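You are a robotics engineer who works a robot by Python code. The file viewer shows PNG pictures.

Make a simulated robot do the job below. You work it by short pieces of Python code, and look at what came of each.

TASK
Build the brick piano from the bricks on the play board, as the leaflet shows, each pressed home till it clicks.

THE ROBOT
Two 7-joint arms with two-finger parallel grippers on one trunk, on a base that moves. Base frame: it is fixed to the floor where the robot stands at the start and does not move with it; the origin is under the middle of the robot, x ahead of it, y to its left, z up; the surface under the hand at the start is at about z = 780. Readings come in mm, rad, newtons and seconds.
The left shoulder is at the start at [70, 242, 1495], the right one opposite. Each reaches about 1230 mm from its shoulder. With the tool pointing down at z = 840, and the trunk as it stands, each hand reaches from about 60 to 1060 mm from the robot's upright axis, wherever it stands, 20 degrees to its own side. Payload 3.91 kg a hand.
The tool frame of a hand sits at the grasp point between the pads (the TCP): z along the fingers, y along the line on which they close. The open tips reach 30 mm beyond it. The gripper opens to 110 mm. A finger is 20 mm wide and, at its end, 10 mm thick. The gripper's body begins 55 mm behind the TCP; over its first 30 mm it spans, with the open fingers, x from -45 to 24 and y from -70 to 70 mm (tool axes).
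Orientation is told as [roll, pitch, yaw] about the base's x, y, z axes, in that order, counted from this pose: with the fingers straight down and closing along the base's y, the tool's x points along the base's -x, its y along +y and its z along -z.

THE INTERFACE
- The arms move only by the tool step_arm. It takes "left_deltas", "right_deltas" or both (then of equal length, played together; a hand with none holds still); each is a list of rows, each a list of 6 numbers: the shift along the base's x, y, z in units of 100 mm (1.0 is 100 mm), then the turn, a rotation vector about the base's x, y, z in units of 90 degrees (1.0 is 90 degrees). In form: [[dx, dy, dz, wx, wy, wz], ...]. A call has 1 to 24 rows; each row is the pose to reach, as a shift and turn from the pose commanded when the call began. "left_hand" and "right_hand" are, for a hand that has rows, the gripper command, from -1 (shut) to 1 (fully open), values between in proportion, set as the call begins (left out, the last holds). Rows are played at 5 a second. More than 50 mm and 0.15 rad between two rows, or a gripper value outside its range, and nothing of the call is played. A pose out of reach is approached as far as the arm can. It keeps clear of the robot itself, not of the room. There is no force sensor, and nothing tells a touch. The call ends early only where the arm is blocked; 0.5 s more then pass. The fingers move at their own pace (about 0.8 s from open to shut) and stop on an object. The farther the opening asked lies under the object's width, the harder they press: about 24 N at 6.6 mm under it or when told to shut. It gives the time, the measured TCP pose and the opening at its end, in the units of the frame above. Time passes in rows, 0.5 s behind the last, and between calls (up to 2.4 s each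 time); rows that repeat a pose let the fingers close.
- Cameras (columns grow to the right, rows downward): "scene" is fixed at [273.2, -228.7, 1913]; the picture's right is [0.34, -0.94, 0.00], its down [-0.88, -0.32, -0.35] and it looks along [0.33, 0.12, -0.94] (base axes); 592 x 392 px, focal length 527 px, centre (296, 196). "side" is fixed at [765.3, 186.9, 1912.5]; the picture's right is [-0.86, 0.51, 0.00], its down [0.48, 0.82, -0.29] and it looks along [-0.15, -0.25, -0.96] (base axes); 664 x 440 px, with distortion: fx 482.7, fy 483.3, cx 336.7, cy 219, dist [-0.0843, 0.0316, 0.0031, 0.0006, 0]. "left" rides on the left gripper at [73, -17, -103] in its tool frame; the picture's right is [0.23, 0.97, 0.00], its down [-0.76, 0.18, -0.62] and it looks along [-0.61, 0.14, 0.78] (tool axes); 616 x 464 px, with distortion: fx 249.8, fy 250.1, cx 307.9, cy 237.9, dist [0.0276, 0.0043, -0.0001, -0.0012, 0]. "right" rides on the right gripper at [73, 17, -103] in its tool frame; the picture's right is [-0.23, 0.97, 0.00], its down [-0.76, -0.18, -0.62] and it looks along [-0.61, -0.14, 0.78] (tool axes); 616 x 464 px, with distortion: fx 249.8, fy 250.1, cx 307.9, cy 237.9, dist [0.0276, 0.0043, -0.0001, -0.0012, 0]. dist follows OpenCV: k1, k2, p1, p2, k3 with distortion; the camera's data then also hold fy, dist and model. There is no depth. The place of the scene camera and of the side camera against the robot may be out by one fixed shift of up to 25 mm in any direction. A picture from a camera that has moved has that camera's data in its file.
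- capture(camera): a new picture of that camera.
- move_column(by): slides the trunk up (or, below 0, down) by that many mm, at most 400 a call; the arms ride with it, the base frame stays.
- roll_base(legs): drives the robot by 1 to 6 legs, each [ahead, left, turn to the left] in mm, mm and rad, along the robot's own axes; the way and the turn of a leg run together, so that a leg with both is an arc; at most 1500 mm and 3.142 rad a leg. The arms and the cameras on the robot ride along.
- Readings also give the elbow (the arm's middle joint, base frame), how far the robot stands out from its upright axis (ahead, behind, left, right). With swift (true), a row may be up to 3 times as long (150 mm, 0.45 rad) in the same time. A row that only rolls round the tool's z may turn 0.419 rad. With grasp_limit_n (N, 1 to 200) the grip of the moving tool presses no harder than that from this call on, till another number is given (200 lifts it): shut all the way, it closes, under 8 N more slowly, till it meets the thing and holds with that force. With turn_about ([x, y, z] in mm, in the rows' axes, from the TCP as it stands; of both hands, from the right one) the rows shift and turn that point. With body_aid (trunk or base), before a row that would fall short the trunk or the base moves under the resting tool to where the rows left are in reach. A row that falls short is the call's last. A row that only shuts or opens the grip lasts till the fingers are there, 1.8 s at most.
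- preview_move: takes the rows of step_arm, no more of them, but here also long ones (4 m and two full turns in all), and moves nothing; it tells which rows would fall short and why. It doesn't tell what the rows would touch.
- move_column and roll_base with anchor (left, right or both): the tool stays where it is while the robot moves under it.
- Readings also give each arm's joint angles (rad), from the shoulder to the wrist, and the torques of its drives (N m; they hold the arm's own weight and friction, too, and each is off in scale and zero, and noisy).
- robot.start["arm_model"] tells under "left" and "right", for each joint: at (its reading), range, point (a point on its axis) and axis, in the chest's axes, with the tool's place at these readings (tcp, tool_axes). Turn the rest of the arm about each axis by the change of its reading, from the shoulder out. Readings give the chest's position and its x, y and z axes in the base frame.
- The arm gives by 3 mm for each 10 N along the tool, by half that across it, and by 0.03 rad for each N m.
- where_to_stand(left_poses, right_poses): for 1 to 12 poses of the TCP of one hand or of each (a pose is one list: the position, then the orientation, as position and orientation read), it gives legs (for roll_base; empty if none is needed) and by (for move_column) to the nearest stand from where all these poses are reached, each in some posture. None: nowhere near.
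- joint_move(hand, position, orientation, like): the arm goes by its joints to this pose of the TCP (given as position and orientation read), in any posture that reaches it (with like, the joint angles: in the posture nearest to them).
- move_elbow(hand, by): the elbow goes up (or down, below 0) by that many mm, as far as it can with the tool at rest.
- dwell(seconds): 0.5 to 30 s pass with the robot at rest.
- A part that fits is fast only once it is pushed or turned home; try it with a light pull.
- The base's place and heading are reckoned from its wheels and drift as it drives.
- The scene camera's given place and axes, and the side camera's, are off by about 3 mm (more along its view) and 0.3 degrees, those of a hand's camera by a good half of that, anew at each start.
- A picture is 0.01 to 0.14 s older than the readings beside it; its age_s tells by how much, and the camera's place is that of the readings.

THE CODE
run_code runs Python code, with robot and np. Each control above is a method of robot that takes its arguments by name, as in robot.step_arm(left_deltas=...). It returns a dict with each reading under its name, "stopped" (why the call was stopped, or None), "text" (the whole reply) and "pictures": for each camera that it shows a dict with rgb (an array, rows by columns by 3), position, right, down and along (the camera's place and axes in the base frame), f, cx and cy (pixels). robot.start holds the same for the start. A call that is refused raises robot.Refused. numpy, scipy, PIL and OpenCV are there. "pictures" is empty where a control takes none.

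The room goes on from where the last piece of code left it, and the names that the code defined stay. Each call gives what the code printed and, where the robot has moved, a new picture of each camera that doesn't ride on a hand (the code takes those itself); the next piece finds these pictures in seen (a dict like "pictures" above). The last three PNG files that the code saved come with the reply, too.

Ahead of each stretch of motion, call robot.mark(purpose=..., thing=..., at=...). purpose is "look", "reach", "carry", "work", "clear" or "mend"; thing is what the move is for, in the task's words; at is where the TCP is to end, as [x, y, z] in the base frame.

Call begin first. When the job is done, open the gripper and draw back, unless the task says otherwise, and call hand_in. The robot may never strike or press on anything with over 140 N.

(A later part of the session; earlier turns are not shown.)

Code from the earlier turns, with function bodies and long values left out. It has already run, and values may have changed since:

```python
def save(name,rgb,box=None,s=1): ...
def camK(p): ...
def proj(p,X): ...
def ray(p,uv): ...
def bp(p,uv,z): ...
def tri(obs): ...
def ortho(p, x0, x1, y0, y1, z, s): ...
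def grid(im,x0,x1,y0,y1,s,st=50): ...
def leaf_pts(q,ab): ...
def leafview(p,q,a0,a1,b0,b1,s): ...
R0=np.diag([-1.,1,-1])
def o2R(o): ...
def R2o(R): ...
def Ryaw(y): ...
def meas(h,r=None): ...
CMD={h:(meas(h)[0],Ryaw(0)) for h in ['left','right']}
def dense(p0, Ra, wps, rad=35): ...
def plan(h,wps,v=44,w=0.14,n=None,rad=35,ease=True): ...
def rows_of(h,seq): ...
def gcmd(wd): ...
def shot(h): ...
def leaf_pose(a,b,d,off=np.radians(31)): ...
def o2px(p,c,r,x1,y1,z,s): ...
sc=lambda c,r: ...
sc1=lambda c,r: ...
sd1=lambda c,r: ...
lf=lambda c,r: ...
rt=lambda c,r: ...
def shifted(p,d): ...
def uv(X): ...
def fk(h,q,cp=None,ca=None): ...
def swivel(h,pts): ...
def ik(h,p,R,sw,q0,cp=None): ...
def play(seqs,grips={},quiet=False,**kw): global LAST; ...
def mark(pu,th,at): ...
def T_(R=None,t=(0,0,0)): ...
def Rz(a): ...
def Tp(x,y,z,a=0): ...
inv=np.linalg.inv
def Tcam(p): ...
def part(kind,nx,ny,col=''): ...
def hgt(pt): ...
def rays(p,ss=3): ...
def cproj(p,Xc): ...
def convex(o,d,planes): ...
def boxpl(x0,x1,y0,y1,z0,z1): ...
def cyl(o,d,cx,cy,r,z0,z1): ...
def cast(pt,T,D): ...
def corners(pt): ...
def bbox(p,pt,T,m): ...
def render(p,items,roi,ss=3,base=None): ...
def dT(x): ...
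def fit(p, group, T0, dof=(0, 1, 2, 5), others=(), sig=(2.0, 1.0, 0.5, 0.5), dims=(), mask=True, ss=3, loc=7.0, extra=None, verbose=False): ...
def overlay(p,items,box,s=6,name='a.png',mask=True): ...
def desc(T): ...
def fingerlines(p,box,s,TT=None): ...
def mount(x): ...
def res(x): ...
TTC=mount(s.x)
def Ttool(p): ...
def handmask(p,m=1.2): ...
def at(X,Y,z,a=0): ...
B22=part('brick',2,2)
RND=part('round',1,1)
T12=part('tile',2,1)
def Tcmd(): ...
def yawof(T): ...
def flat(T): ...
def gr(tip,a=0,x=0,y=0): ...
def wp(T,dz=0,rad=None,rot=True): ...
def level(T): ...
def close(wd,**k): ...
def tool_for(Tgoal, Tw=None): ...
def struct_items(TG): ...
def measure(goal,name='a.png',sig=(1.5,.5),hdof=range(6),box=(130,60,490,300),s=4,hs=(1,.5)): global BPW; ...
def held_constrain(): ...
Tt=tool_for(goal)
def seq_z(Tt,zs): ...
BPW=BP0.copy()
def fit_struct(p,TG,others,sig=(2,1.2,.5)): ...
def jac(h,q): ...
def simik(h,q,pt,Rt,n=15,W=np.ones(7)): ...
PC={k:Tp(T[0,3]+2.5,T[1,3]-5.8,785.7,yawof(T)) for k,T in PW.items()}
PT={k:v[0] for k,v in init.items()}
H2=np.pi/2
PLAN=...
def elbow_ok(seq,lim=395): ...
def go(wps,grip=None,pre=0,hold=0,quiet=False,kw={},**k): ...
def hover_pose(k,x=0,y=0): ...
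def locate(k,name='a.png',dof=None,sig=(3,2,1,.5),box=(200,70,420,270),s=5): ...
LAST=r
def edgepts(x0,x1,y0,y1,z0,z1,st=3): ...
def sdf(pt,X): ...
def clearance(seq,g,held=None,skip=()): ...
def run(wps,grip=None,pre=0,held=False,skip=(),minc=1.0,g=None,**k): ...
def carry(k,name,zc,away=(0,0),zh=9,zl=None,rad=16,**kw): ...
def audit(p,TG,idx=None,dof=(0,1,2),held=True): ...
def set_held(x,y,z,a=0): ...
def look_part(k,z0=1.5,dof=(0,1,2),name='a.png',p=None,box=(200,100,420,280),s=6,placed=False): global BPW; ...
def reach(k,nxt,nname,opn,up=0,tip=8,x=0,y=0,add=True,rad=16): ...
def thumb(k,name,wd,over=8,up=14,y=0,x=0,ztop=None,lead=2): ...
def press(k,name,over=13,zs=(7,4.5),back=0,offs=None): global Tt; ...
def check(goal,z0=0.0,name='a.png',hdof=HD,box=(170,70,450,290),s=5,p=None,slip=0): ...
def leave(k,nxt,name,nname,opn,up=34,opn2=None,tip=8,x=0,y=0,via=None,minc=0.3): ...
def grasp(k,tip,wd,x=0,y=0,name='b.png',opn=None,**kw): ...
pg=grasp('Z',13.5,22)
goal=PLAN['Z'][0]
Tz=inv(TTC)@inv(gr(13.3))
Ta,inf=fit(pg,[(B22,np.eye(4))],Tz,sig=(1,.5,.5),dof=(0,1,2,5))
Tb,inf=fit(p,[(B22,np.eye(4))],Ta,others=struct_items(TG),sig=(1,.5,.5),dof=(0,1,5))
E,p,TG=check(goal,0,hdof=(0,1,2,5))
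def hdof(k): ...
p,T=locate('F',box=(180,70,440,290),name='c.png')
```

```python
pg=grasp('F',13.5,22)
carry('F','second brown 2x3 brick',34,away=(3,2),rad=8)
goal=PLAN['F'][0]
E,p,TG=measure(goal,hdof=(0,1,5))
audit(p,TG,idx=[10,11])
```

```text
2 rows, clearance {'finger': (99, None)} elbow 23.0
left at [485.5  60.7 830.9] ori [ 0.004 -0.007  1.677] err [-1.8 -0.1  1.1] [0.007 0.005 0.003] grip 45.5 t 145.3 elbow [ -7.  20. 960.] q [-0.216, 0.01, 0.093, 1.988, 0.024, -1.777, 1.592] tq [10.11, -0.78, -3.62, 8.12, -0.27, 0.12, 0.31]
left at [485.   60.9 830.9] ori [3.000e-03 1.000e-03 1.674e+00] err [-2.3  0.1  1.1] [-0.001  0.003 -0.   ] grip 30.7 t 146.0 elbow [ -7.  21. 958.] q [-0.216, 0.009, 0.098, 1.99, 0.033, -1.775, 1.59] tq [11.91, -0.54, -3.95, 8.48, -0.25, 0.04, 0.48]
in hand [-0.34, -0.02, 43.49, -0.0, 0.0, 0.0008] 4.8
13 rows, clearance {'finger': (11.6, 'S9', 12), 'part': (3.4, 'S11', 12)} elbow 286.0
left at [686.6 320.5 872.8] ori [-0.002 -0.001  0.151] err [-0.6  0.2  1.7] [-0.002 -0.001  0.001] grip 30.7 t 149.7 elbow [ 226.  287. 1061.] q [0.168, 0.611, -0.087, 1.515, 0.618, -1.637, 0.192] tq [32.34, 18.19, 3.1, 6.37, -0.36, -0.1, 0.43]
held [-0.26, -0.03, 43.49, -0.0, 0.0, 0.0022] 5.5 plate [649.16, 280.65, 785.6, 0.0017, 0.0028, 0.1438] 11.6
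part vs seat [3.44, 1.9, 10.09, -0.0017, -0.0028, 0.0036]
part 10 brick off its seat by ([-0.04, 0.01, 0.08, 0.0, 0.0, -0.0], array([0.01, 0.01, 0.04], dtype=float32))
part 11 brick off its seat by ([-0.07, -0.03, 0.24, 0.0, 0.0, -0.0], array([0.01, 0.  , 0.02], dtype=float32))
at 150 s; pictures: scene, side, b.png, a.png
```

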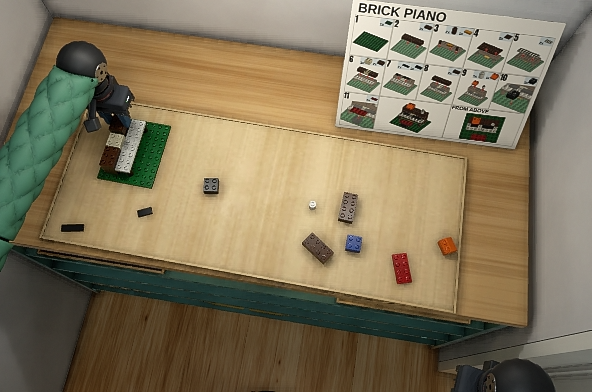

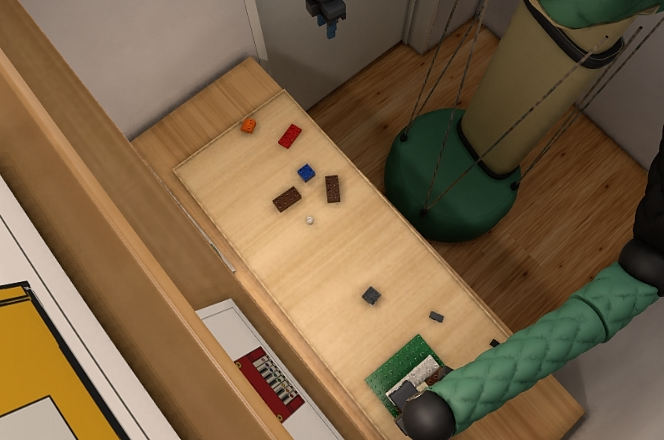

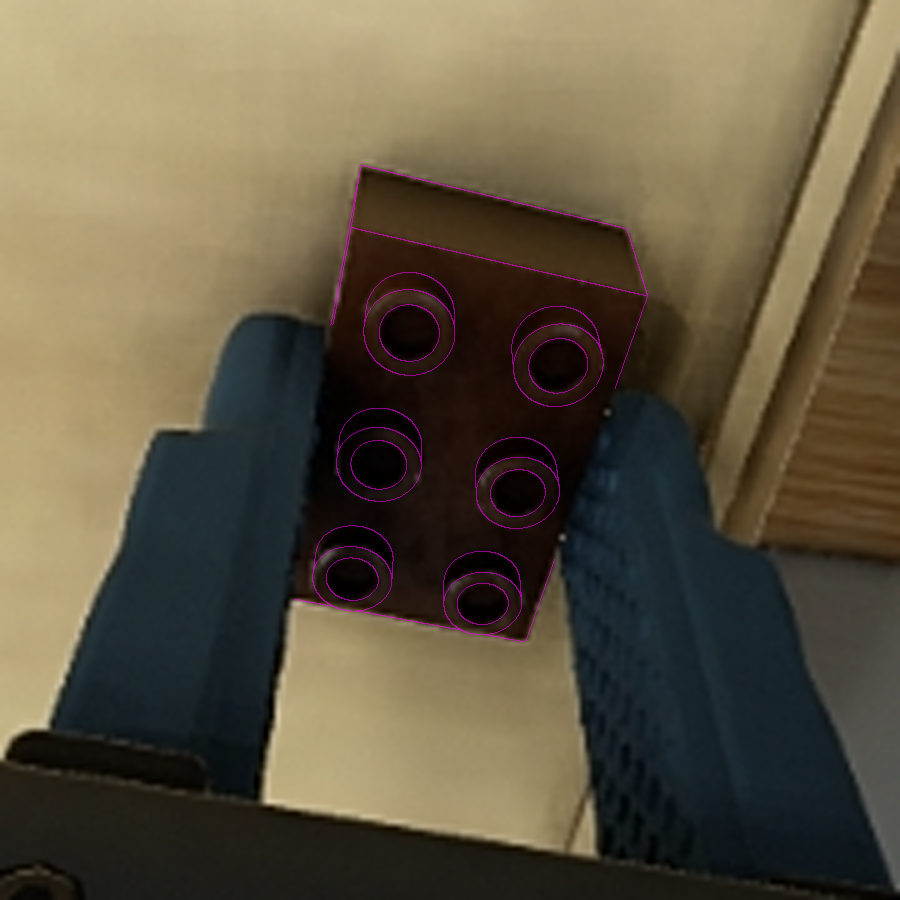

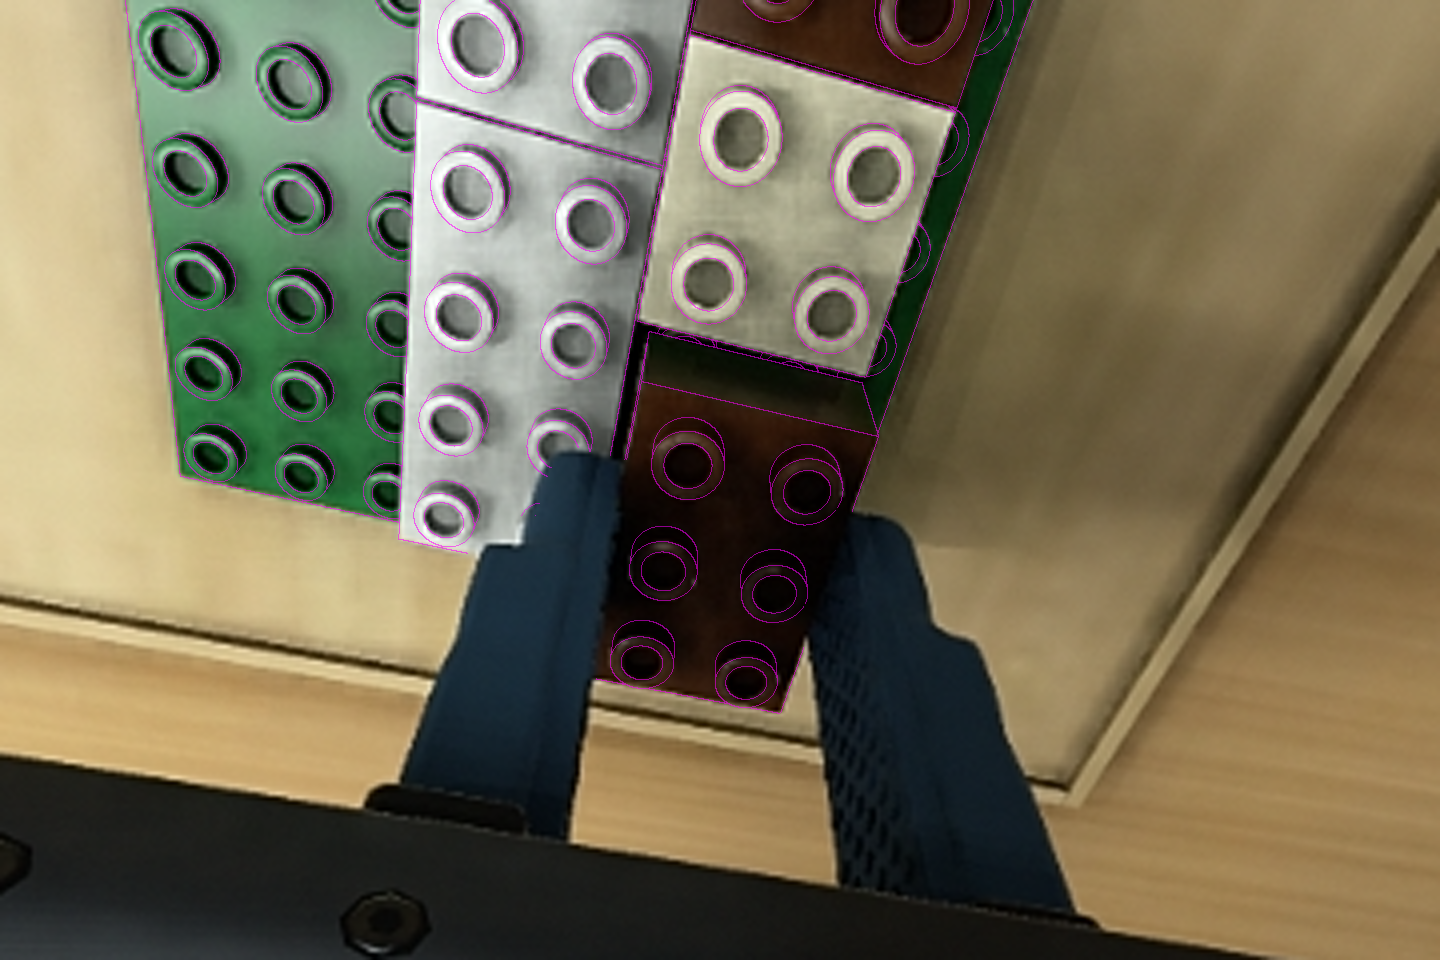

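```python
press('F','second brown 2x3 brick',over=12,zs=(7.5,5.6,4.6),back=0,offs=[(0.3,.8),(0,.6),(0,.1)])
E,p,TG=check(goal,0,hdof=range(6))
```

```text
left at [682.1 318.7 862.4] ori [-0.003 -0.005  0.142] err [-1.9  0.8  1.4] [-0.002 -0.005 -0.004] grip 30.7 t 152.6 elbow [ 223.  285. 1058.] q [0.159, 0.609, -0.091, 1.51, 0.616, -1.618, 0.183] tq [32.6, 18.92, 3.96, 5.29, -0.27, -0.25, 0.49]
held [-0.59, -0.11, 43.89, 0.0004, 0.0001, 0.0016] 5.2 plate [648.91, 280.53, 786.08, 0.0025, 0.0064, 0.1457] 10.8
height if centred -0.05 free [0.55, 0.1, -0.76, -0.0029, -0.0065, -0.0013]
at 153 s; pictures: scene, side, a.png
```

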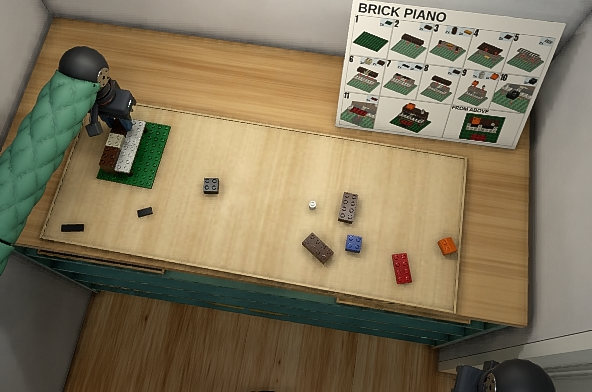

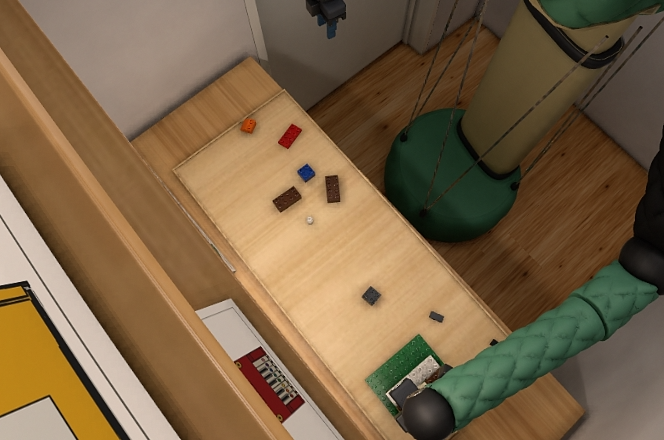

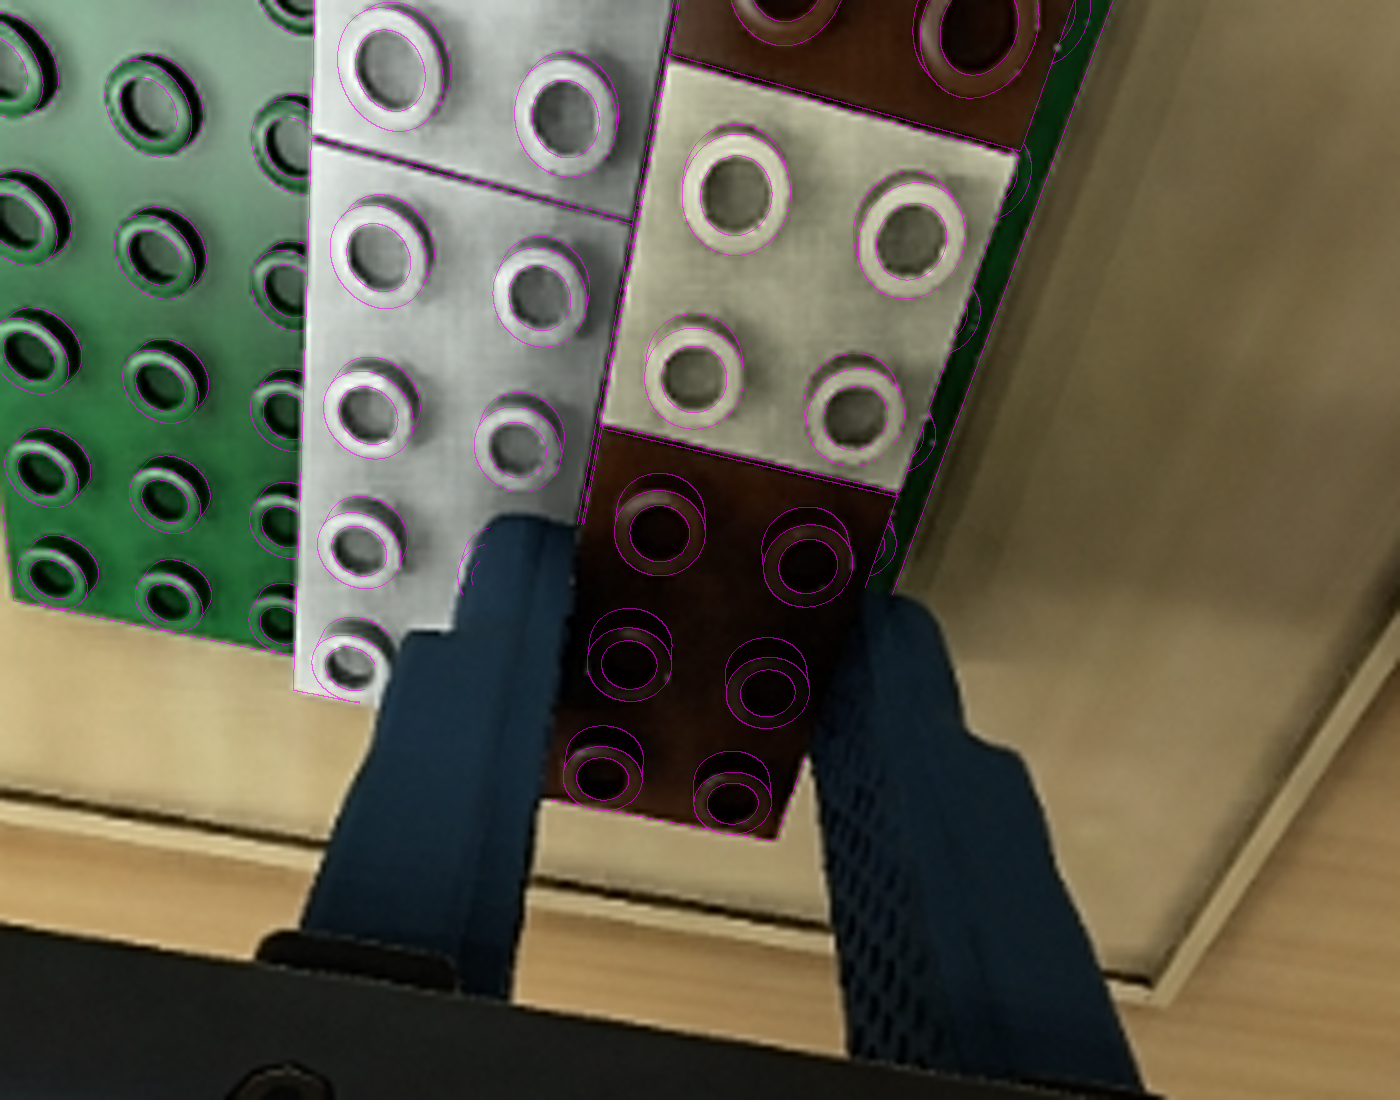

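```python
leave('F','t2','second brown 2x3 brick','black 1x2 tile',44,up=22,tip=3.0,y=-4,via=16)
p,T=locate('t2',box=(180,70,440,290),name='c.png',dof=(0,1,2,5))
```

```text
7 rows, clearance {'finger': (3.8, 'S10', 3)} elbow 288.0
left at [519.9 192.6 851. ] ori [-0.004 -0.004  0.625] err [-0.9 -0.2  2.2] [-0.001 -0.006 -0.004] grip 44.5 t 155.1 elbow [  60.  235. 1009.] q [-0.182, 0.438, 0.021, 1.918, 0.438, -1.707, 0.754] tq [13.25, 12.68, 1.15, 7.52, -0.17, -0.03, 0.38]
t2 was [524.04, 195.12, 786.4, 0.0, 0.0, -0.9414] now [524.6, 196.95, 785.56, 0.0, 0.0, -0.9348] 7.2 [0.02 0.04 0.09 0.  ]
at 155 s; pictures: scene, side, c.png
```

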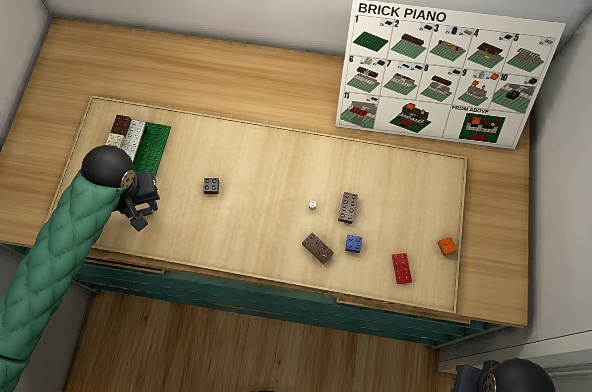

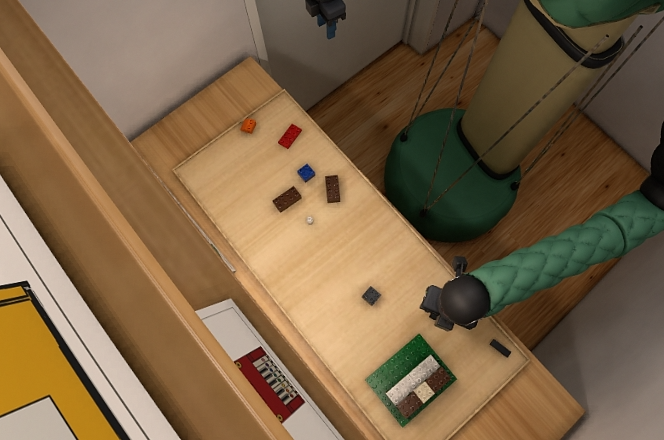

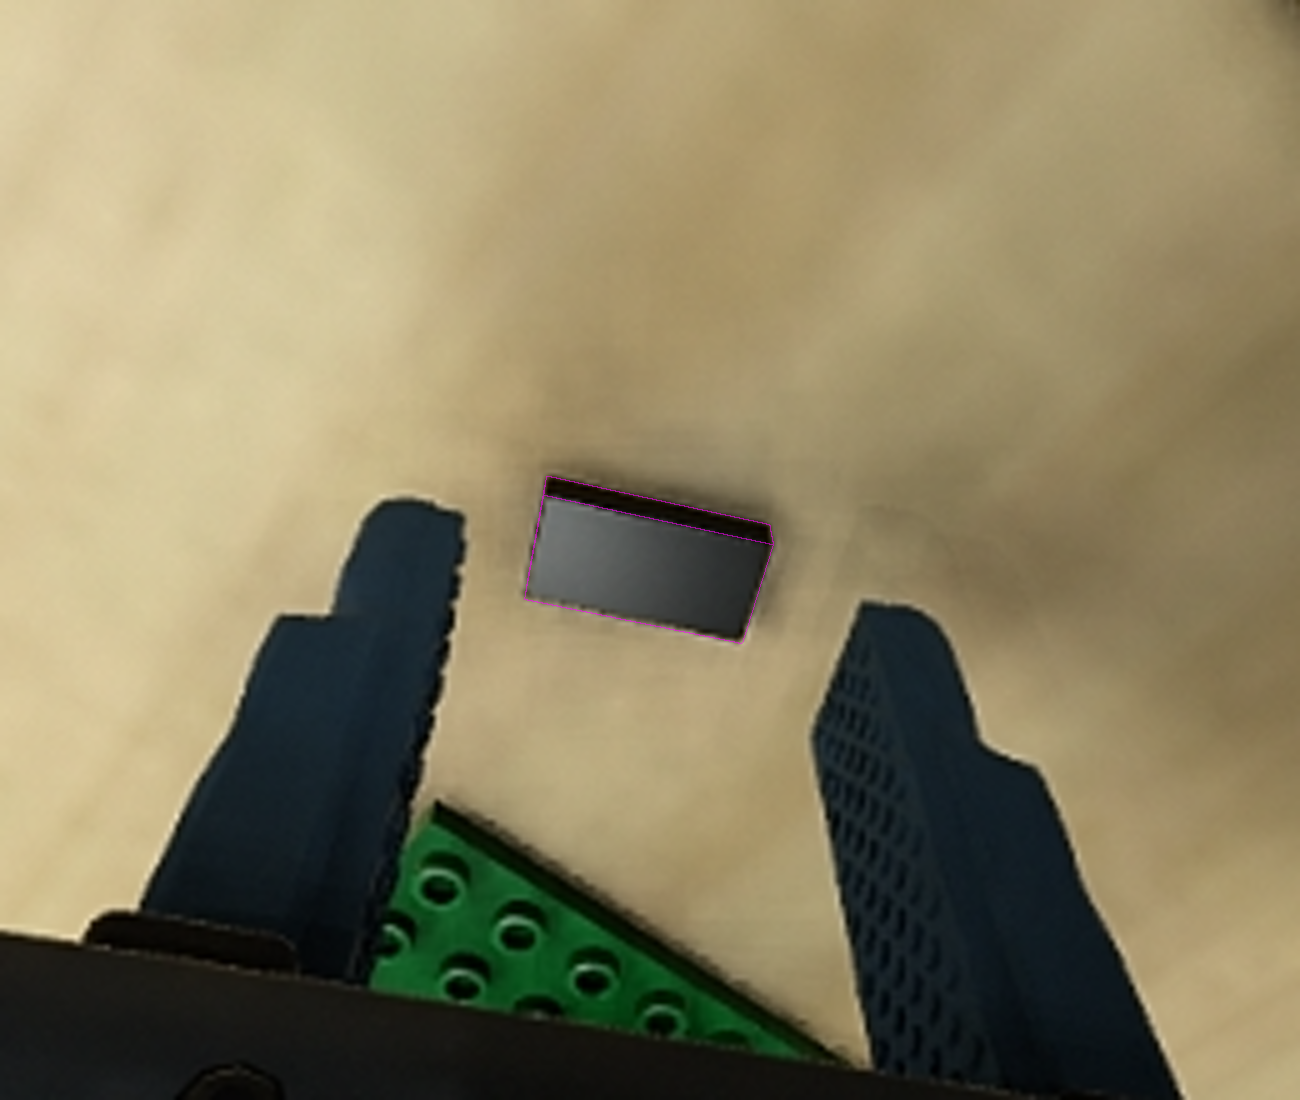

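```python
def refit_on_board(k,p,z):
    Cc=Tcmd()@TTC; PC[k][2,3]=z; T,inf=fit(p,[(PT[k],np.eye(4))],inv(Cc)@PC[k],dof=(0,1) if PT[k] is RND else (0,1,5),sig=(1,.5)); PC[k]=flat(Cc@T); print(k,desc(PC[k]))
refit_on_board('t2',p,785.8)
pg=grasp('t2',3.1,22,y=-4)
assert 30<LAST['left_grip_width']<32.5
carry('t2','black 1x2 tile',24,away=(0,-3),rad=10)
goal=PLAN['t2'][0]
E,p,TG=measure(goal,hdof=hdof('t2'))
audit(p,TG,idx=[8,9,10,11,12])
```

```text
t2 [524.53, 196.84, 785.8, 0.0, 0.0, -0.9337]
2 rows, clearance {'finger': (43.6, 'S0', 1)} elbow 233.0
left at [520.  194.2 819.9] ori [-0.003 -0.001  0.633] err [-1.3 -0.3  1. ] [-0.002 -0.003 -0.004] grip 44.5 t 156.5 elbow [  54.  230. 1005.] q [-0.182, 0.426, 0.01, 1.859, 0.422, -1.651, 0.744] tq [14.32, 12.87, 0.29, 7.76, -0.18, 0.04, 0.26]
left at [519.9 194.5 820.4] ori [-0.004 -0.001  0.644] err [-1.4  0.   1.5] [-0.003 -0.003  0.007] grip 30.9 t 157.3 elbow [  53.  227. 1003.] q [-0.182, 0.424, 0.012, 1.861, 0.422, -1.655, 0.75] tq [14.02, 12.55, 1.43, 6.93, -0.2, 0.07, 0.34]
in hand [0.01, -3.42, 33.1, 0.0, 0.0, 1.5746] 4.3
10 rows, clearance {'finger': (4.5, 'S11', 9), 'part': (3.4, 'S10', 9)} elbow 222.0
left at [616.  276.5 868.2] ori [ 0.005 -0.005  1.719] err [-1.4 -1.1  2.2] [0.004 0.006 0.001] grip 30.9 t 159.9 elbow [160. 116. 972.] q [0.066, 0.222, 0.297, 1.696, 0.194, -1.822, 1.452] tq [27.97, 10.67, -2.5, 7.57, -0.34, 0.03, 0.33]
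held [0.04, -3.57, 33.1, 0.0, 0.0, 1.5826] 3.4 plate [648.96, 279.85, 785.34, -0.0057, -0.0033, 0.1422] 9.5
part vs seat [0.55, -2.46, 9.33, 0.0057, 0.0033, -0.0064]
part 8 plate off its seat by ([-0.02, 0.07, -0.3, -0.0, 0.0, -0.0], array([0.01, 0.01, 0.03], dtype=float32))
part 9 plate off its seat by ([0.09, 0.09, -0.16, -0.0, 0.0, -0.0], array([0.01, 0.01, 0.02], dtype=float32))
part 10 brick off its seat by ([0.26, -1.05, 1.1, -0.0, 0.0, -0.0], array([0.02, 0.03, 0.04], dtype=float32))
part 11 brick off its seat by ([-0.17, -0.64, 0.6, -0.0, 0.0, -0.0], array([0.03, 0.07, 0.1 ], dtype=float32))
part 12 brick off its seat by ([0.04, 0.07, -0.1, -0.0, 0.0, -0.0], array([0.02, 0.03, 0.03], dtype=float32))
at 160 s; pictures: scene, side, b.png, a.png
```

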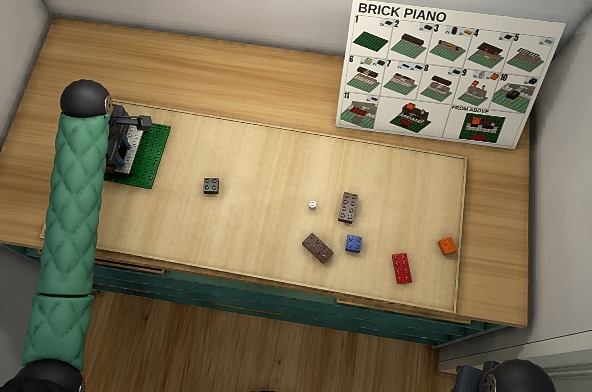

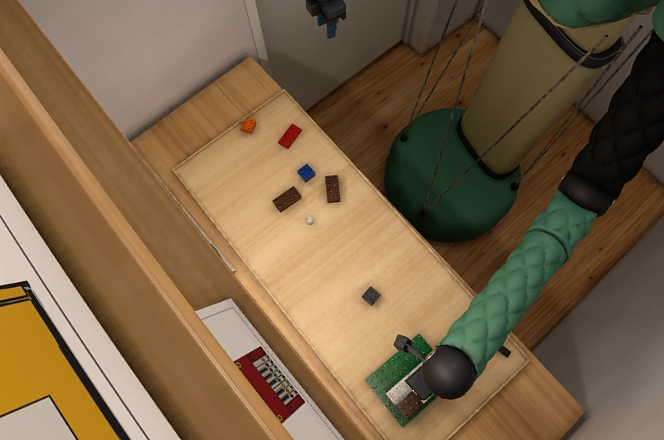

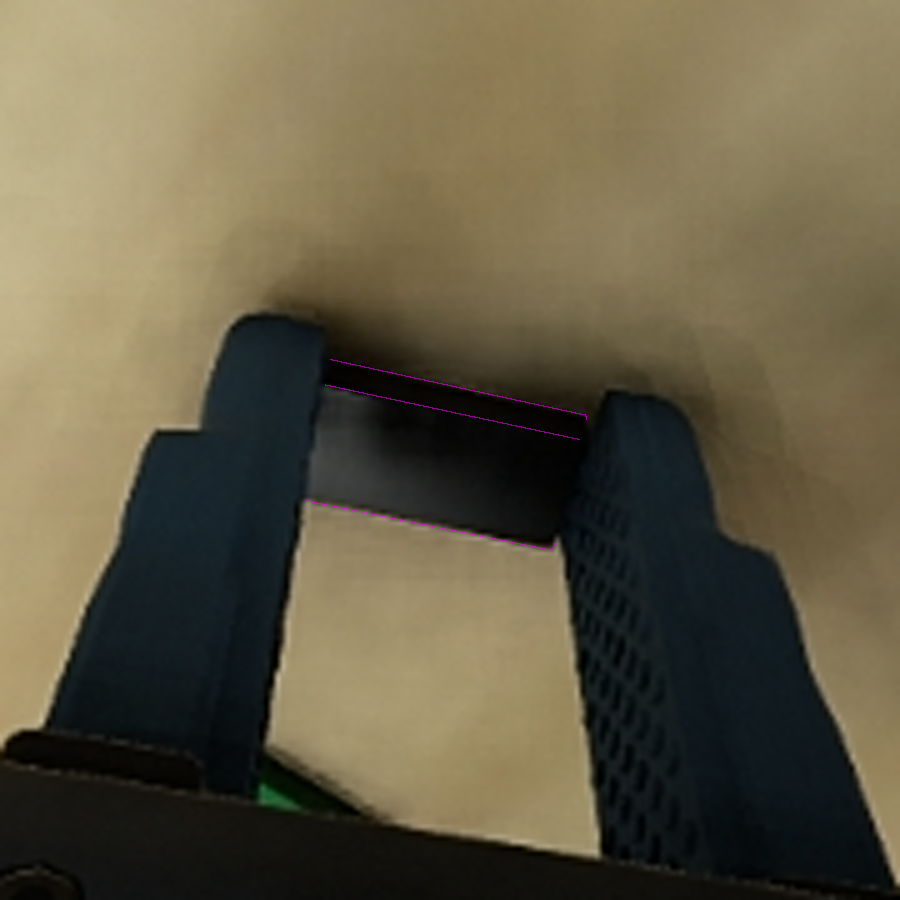

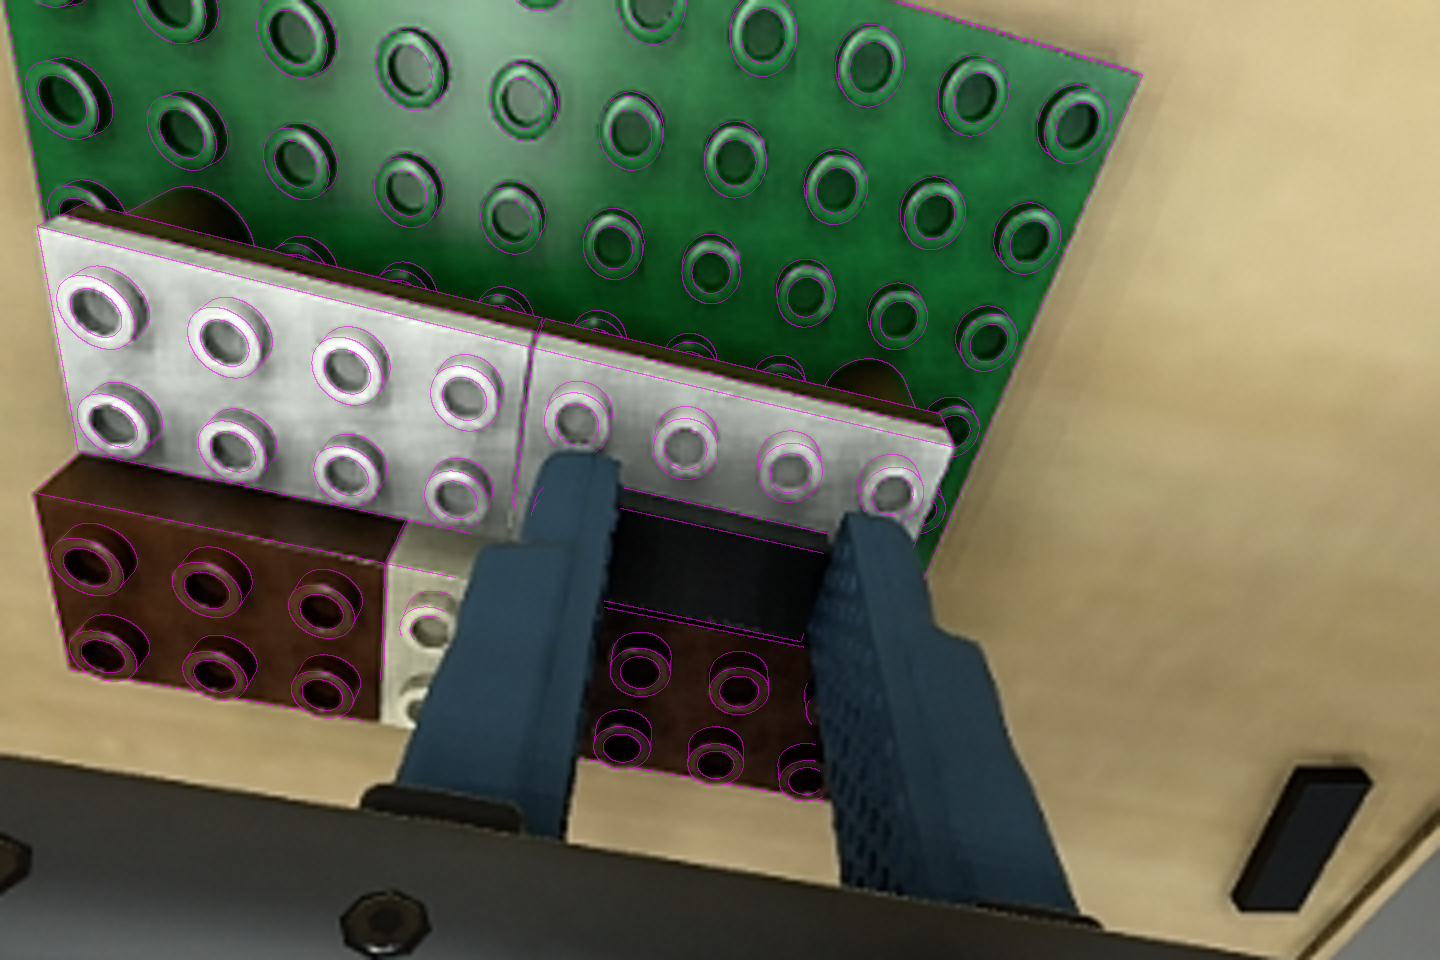

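```python
set_held(0,-3.5,33.1,1.574)
press('t2','black 1x2 tile',over=3.5,zs=(7,5),back=2.5)
r=play({'left':[CMD['left']]+seq_z(Tt,[9])},{'left':36})
z,p,TG=look_part('t2',1.8)
```

```text
left at [616.3 279.5 862.4] ori [ 0.    -0.002  1.722] err [-0.2 -0.5  3.2] [0.002 0.    0.006] grip 30.9 t 161.5 elbow [161. 119. 975.] q [0.063, 0.229, 0.295, 1.684, 0.202, -1.803, 1.456] tq [24.07, 9.38, -1.31, 6.89, -0.2, 0.28, 0.51]
left at [614.9 280.6 867.2] ori [ 0.000e+00 -1.000e-03  1.722e+00] err [-1.6  0.6  1.5] [0.001 0.    0.006] grip 36.2 t 162.7 elbow [158. 121. 976.] q [0.063, 0.229, 0.297, 1.695, 0.204, -1.815, 1.454] tq [26.81, 10.77, -1.51, 8.05, -0.33, -0.06, 0.58]
plate [648.36, 280.22, 785.55, -0.0027, 0.0008, 0.1397] 8.8
t2 height if centred 2.42 free [-0.62, -0.81, 4.04, -0.0, 0.0, -0.0] [0.05 0.1  0.2 ]
at 163 s; pictures: scene, side, a.png
```

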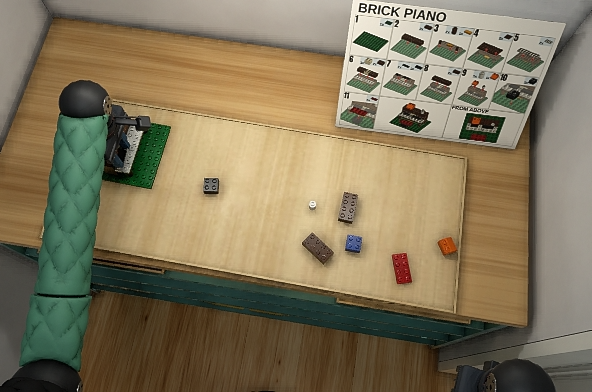

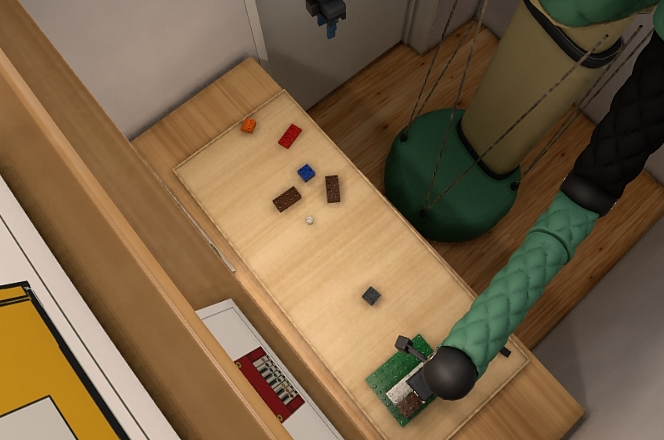

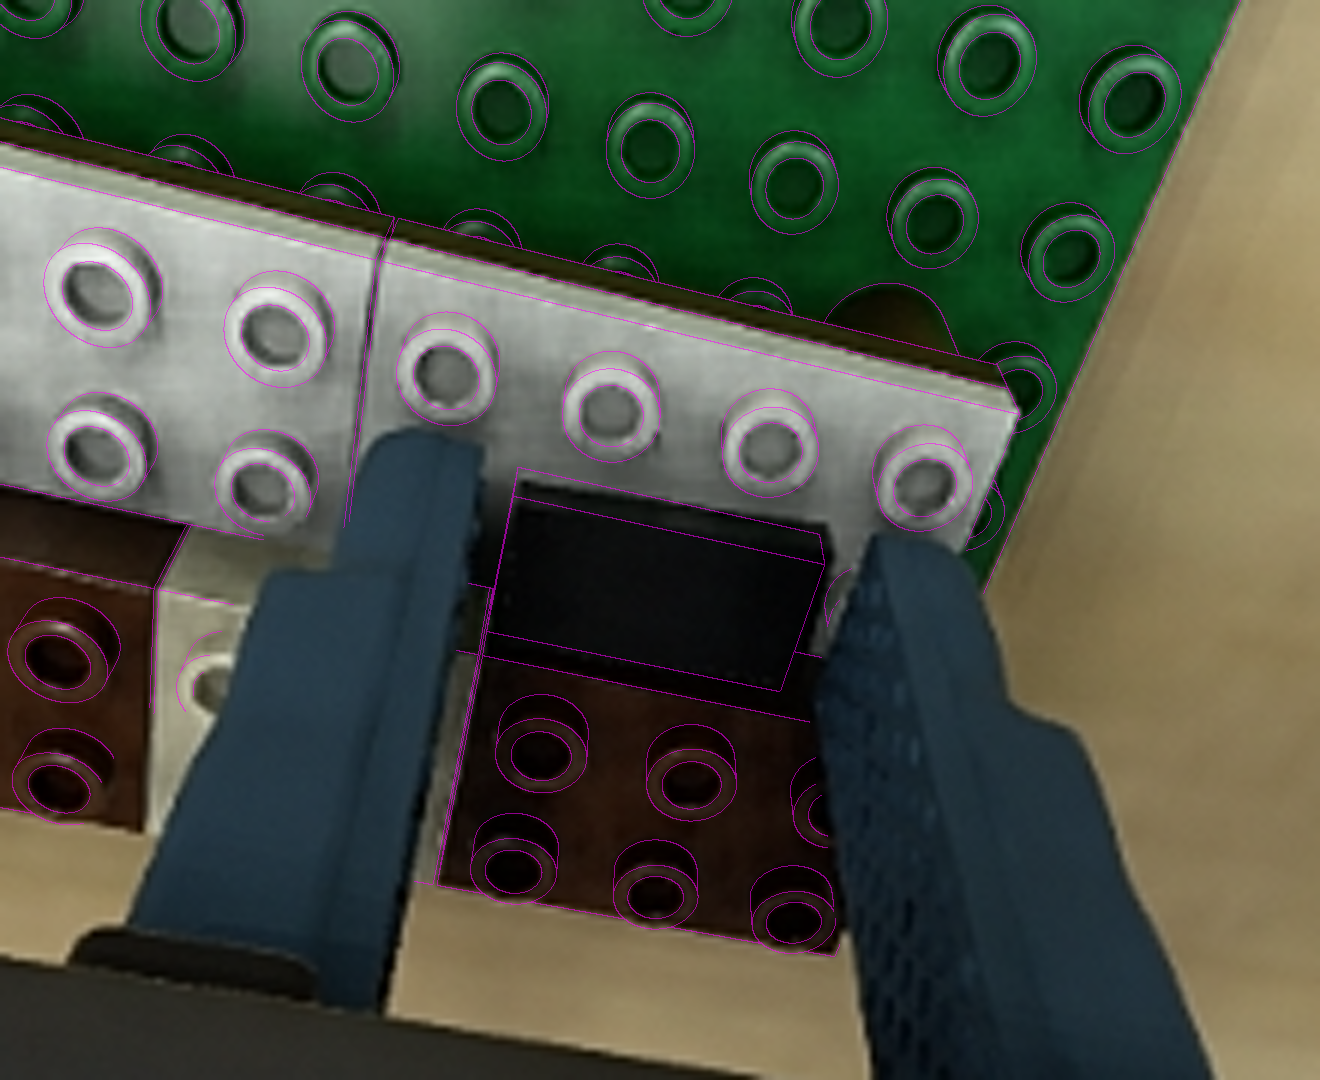

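```python
save('b.png',255*(np.asarray(p['rgb'])/255.)**.45,(260,160,360,240),14)
pb=dict(p); pb['rgb']=(255*(np.asarray(p['rgb'])/255.)**.55).astype(np.uint8)
res_={}
for nm,dof in (('tiltY',(0,2,4)),('yaw',(0,1,2,5)),('all',range(6)),('tiltY+X',(0,2,3,4))):
    T=TG@goal@Tp(0,0,2.4)
    T,inf=fit(pb,[(T12,np.eye(4))],T,others=struct_items(TG),sig=(1,.5,.5,.5),dof=dof); res_[nm]=T; print(nm,desc(inv(TG@goal)@T),inf['rms'])
a=overlay(pb,struct_items(TG)+[(T12,res_['tiltY'])],(270,165,350,230),10,None); b=overlay(pb,struct_items(TG)+[(T12,res_['yaw'])],(270,165,350,230),10,None)
save('a.png',np.hstack([a,b]))
```

```text
tiltY [-0.67, 0.0, 2.65, -0.0, -0.1575, -0.0] 6.8
yaw [-1.04, -0.54, 3.71, 0.0, 0.0, 0.0802] 6.0
all [-0.97, -0.55, 4.1, 0.0467, -0.0048, 0.0776] 5.8
tiltY+X [-0.53, -0.04, 3.34, 0.0808, -0.1947, -0.0207] 6.8
at 163 s; pictures: b.png, a.png
```

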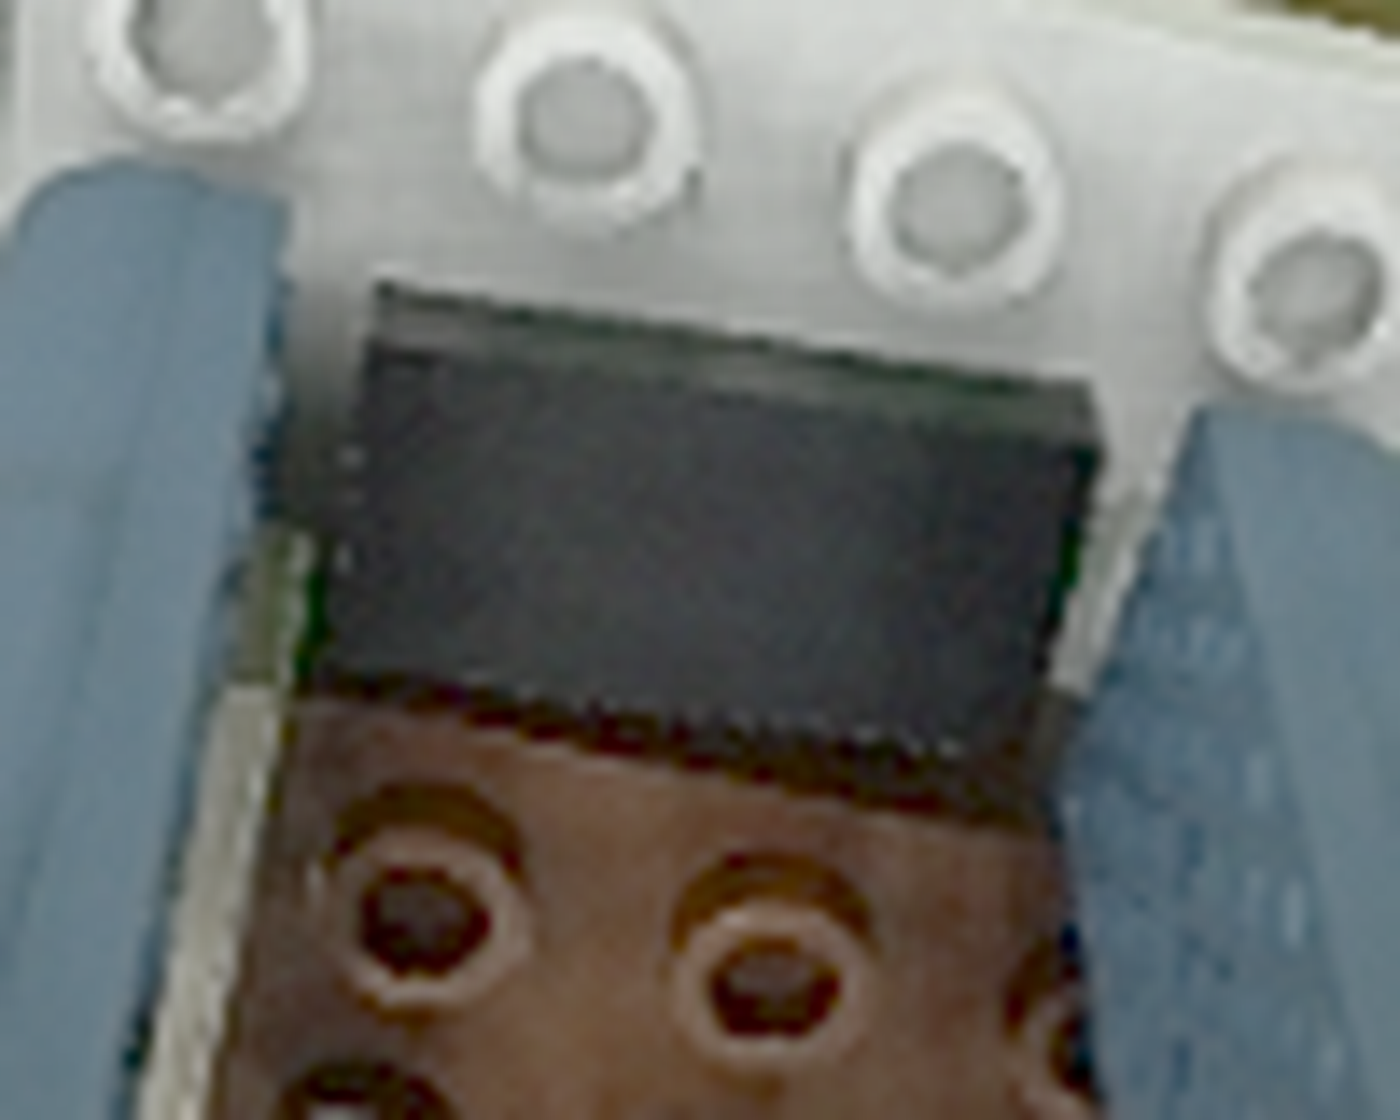

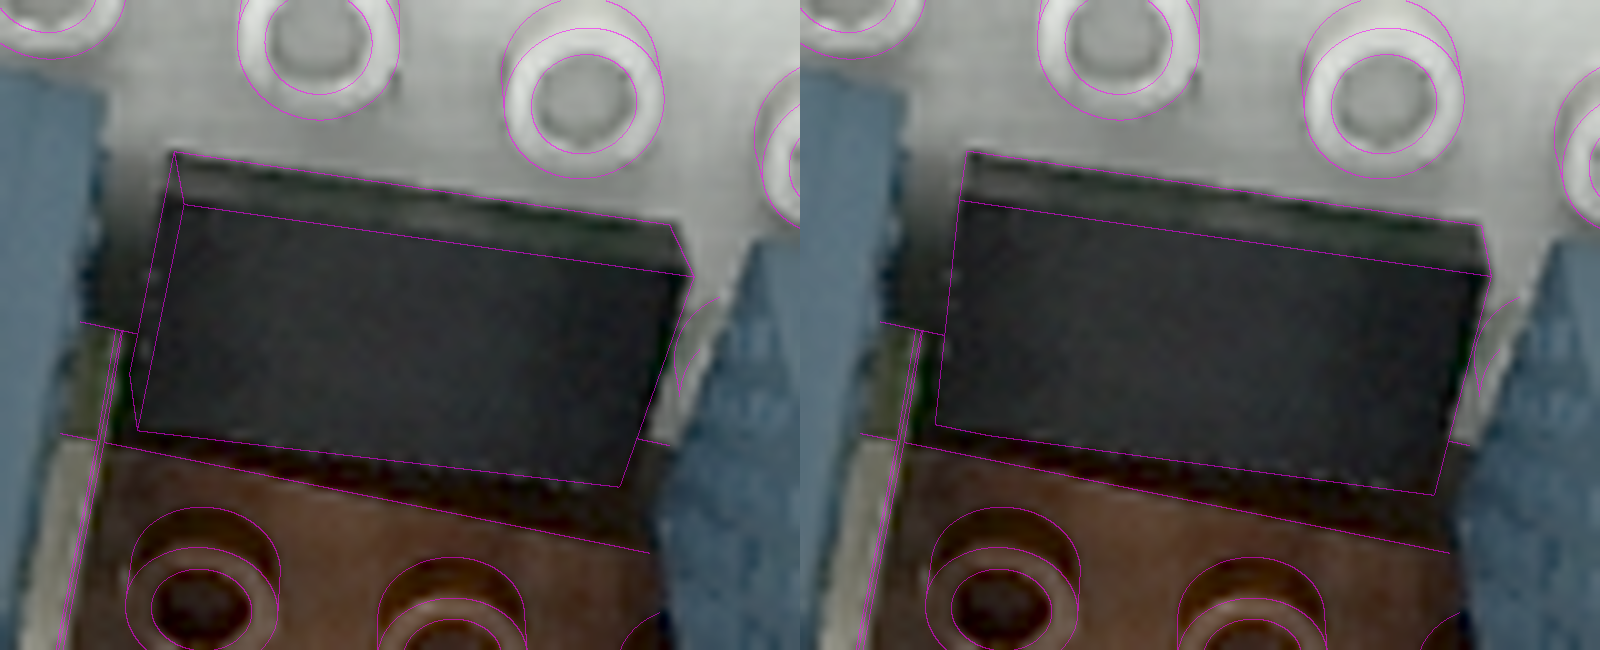

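```python
Tq=level(BPW@goal@gr(3.1+3.9,H2,-0.6,-4.2)); print(desc(inv(BPW@goal)@Tcmd()@inv(T_(R0))),desc(inv(BPW@goal)@Tq@inv(T_(R0))))
mark('mend','black 1x2 tile',Tq[:3,3])
r=play({'left':[(CMD['left'][0]*[0,0,1]+Tq[:3,3]*[1,1,0],Tq[:3,:3]),(Tq[:3,3],Tq[:3,:3])]},{'left':40})
close(22)
p=shot('left'); Cc=Tcmd()@TTC
TG,i2=fit_struct(p,inv(Cc)@BPW,[(T12,inv(Cc)@BPW@goal@Tp(0,-.5,4))],sig=(1.5,.5)); BPW=flat(Cc@TG@goal)@inv(goal); print('plate',desc(Cc@TG))
pb=dict(p); pb['rgb']=(255*(np.asarray(p['rgb'])/255.)**.55).astype(np.uint8)
for dof in ((1,5),(1,2,5),(1,2,3,5)):
    T,inf=fit(pb,[(T12,np.eye(4))],inv(TTC)@inv(gr(3.1,H2,0,-3.6)),others=struct_items(TG),sig=(1,.5,.5),dof=dof); print(dof,'in hand',desc(inv(TTC@T)@inv(T_(R0))),'vs seat',desc(inv(TG@goal)@T),inf['rms'])
    if dof==(1,5): T15=T
overlay(pb,struct_items(TG)+[(T12,T15)],(255,150,365,240),12)
```

```text
[0.38, -3.91, 41.74, 0.0, 0.0, 1.5765] [-0.6, -4.2, 37.0, 0.0, 0.0, 1.5708]
left at [614.8 277.9 862.2] ori [ 2.000e-03 -1.000e-03  1.711e+00] err [-0.8 -1.6  1.2] [0.001 0.002 0.001] grip 40.2 t 163.4 elbow [157. 119. 972.] q [0.058, 0.229, 0.295, 1.691, 0.204, -1.806, 1.447] tq [26.46, 9.82, -1.01, 8.29, -0.34, -0.1, 0.58]
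left at [614.4 279.3 862.5] ori [ 2.000e-03 -1.000e-03  1.709e+00] err [-1.2 -0.2  1.5] [ 0.001  0.002 -0.001] grip 31.5 t 164.2 elbow [156. 116. 974.] q [0.059, 0.229, 0.295, 1.689, 0.204, -1.808, 1.447] tq [24.83, 9.95, -1.67, 8.07, -0.27, -0.08, 0.2]
plate [648.72, 280.81, 785.5, -0.0024, -0.0007, 0.1431]
(1, 5) in hand [-0.13, -3.4, 33.1, 0.0, 0.0, 1.5335] vs seat [-0.95, -1.22, 4.0, 0.0024, 0.0006, 0.0339] 5.8
(1, 2, 5) in hand [-0.11, -2.62, 31.56, -0.0, 0.0, 1.5334] vs seat [-0.94, -2.01, 5.53, 0.0024, 0.0006, 0.034] 5.8
(1, 2, 3, 5) in hand [-0.1, -1.84, 31.76, -0.0005, 0.0303, 1.5345] vs seat [-0.94, -1.82, 5.4, 0.0327, 0.0001, 0.0328] 5.7
at 164 s; pictures: scene, side, a.png
```

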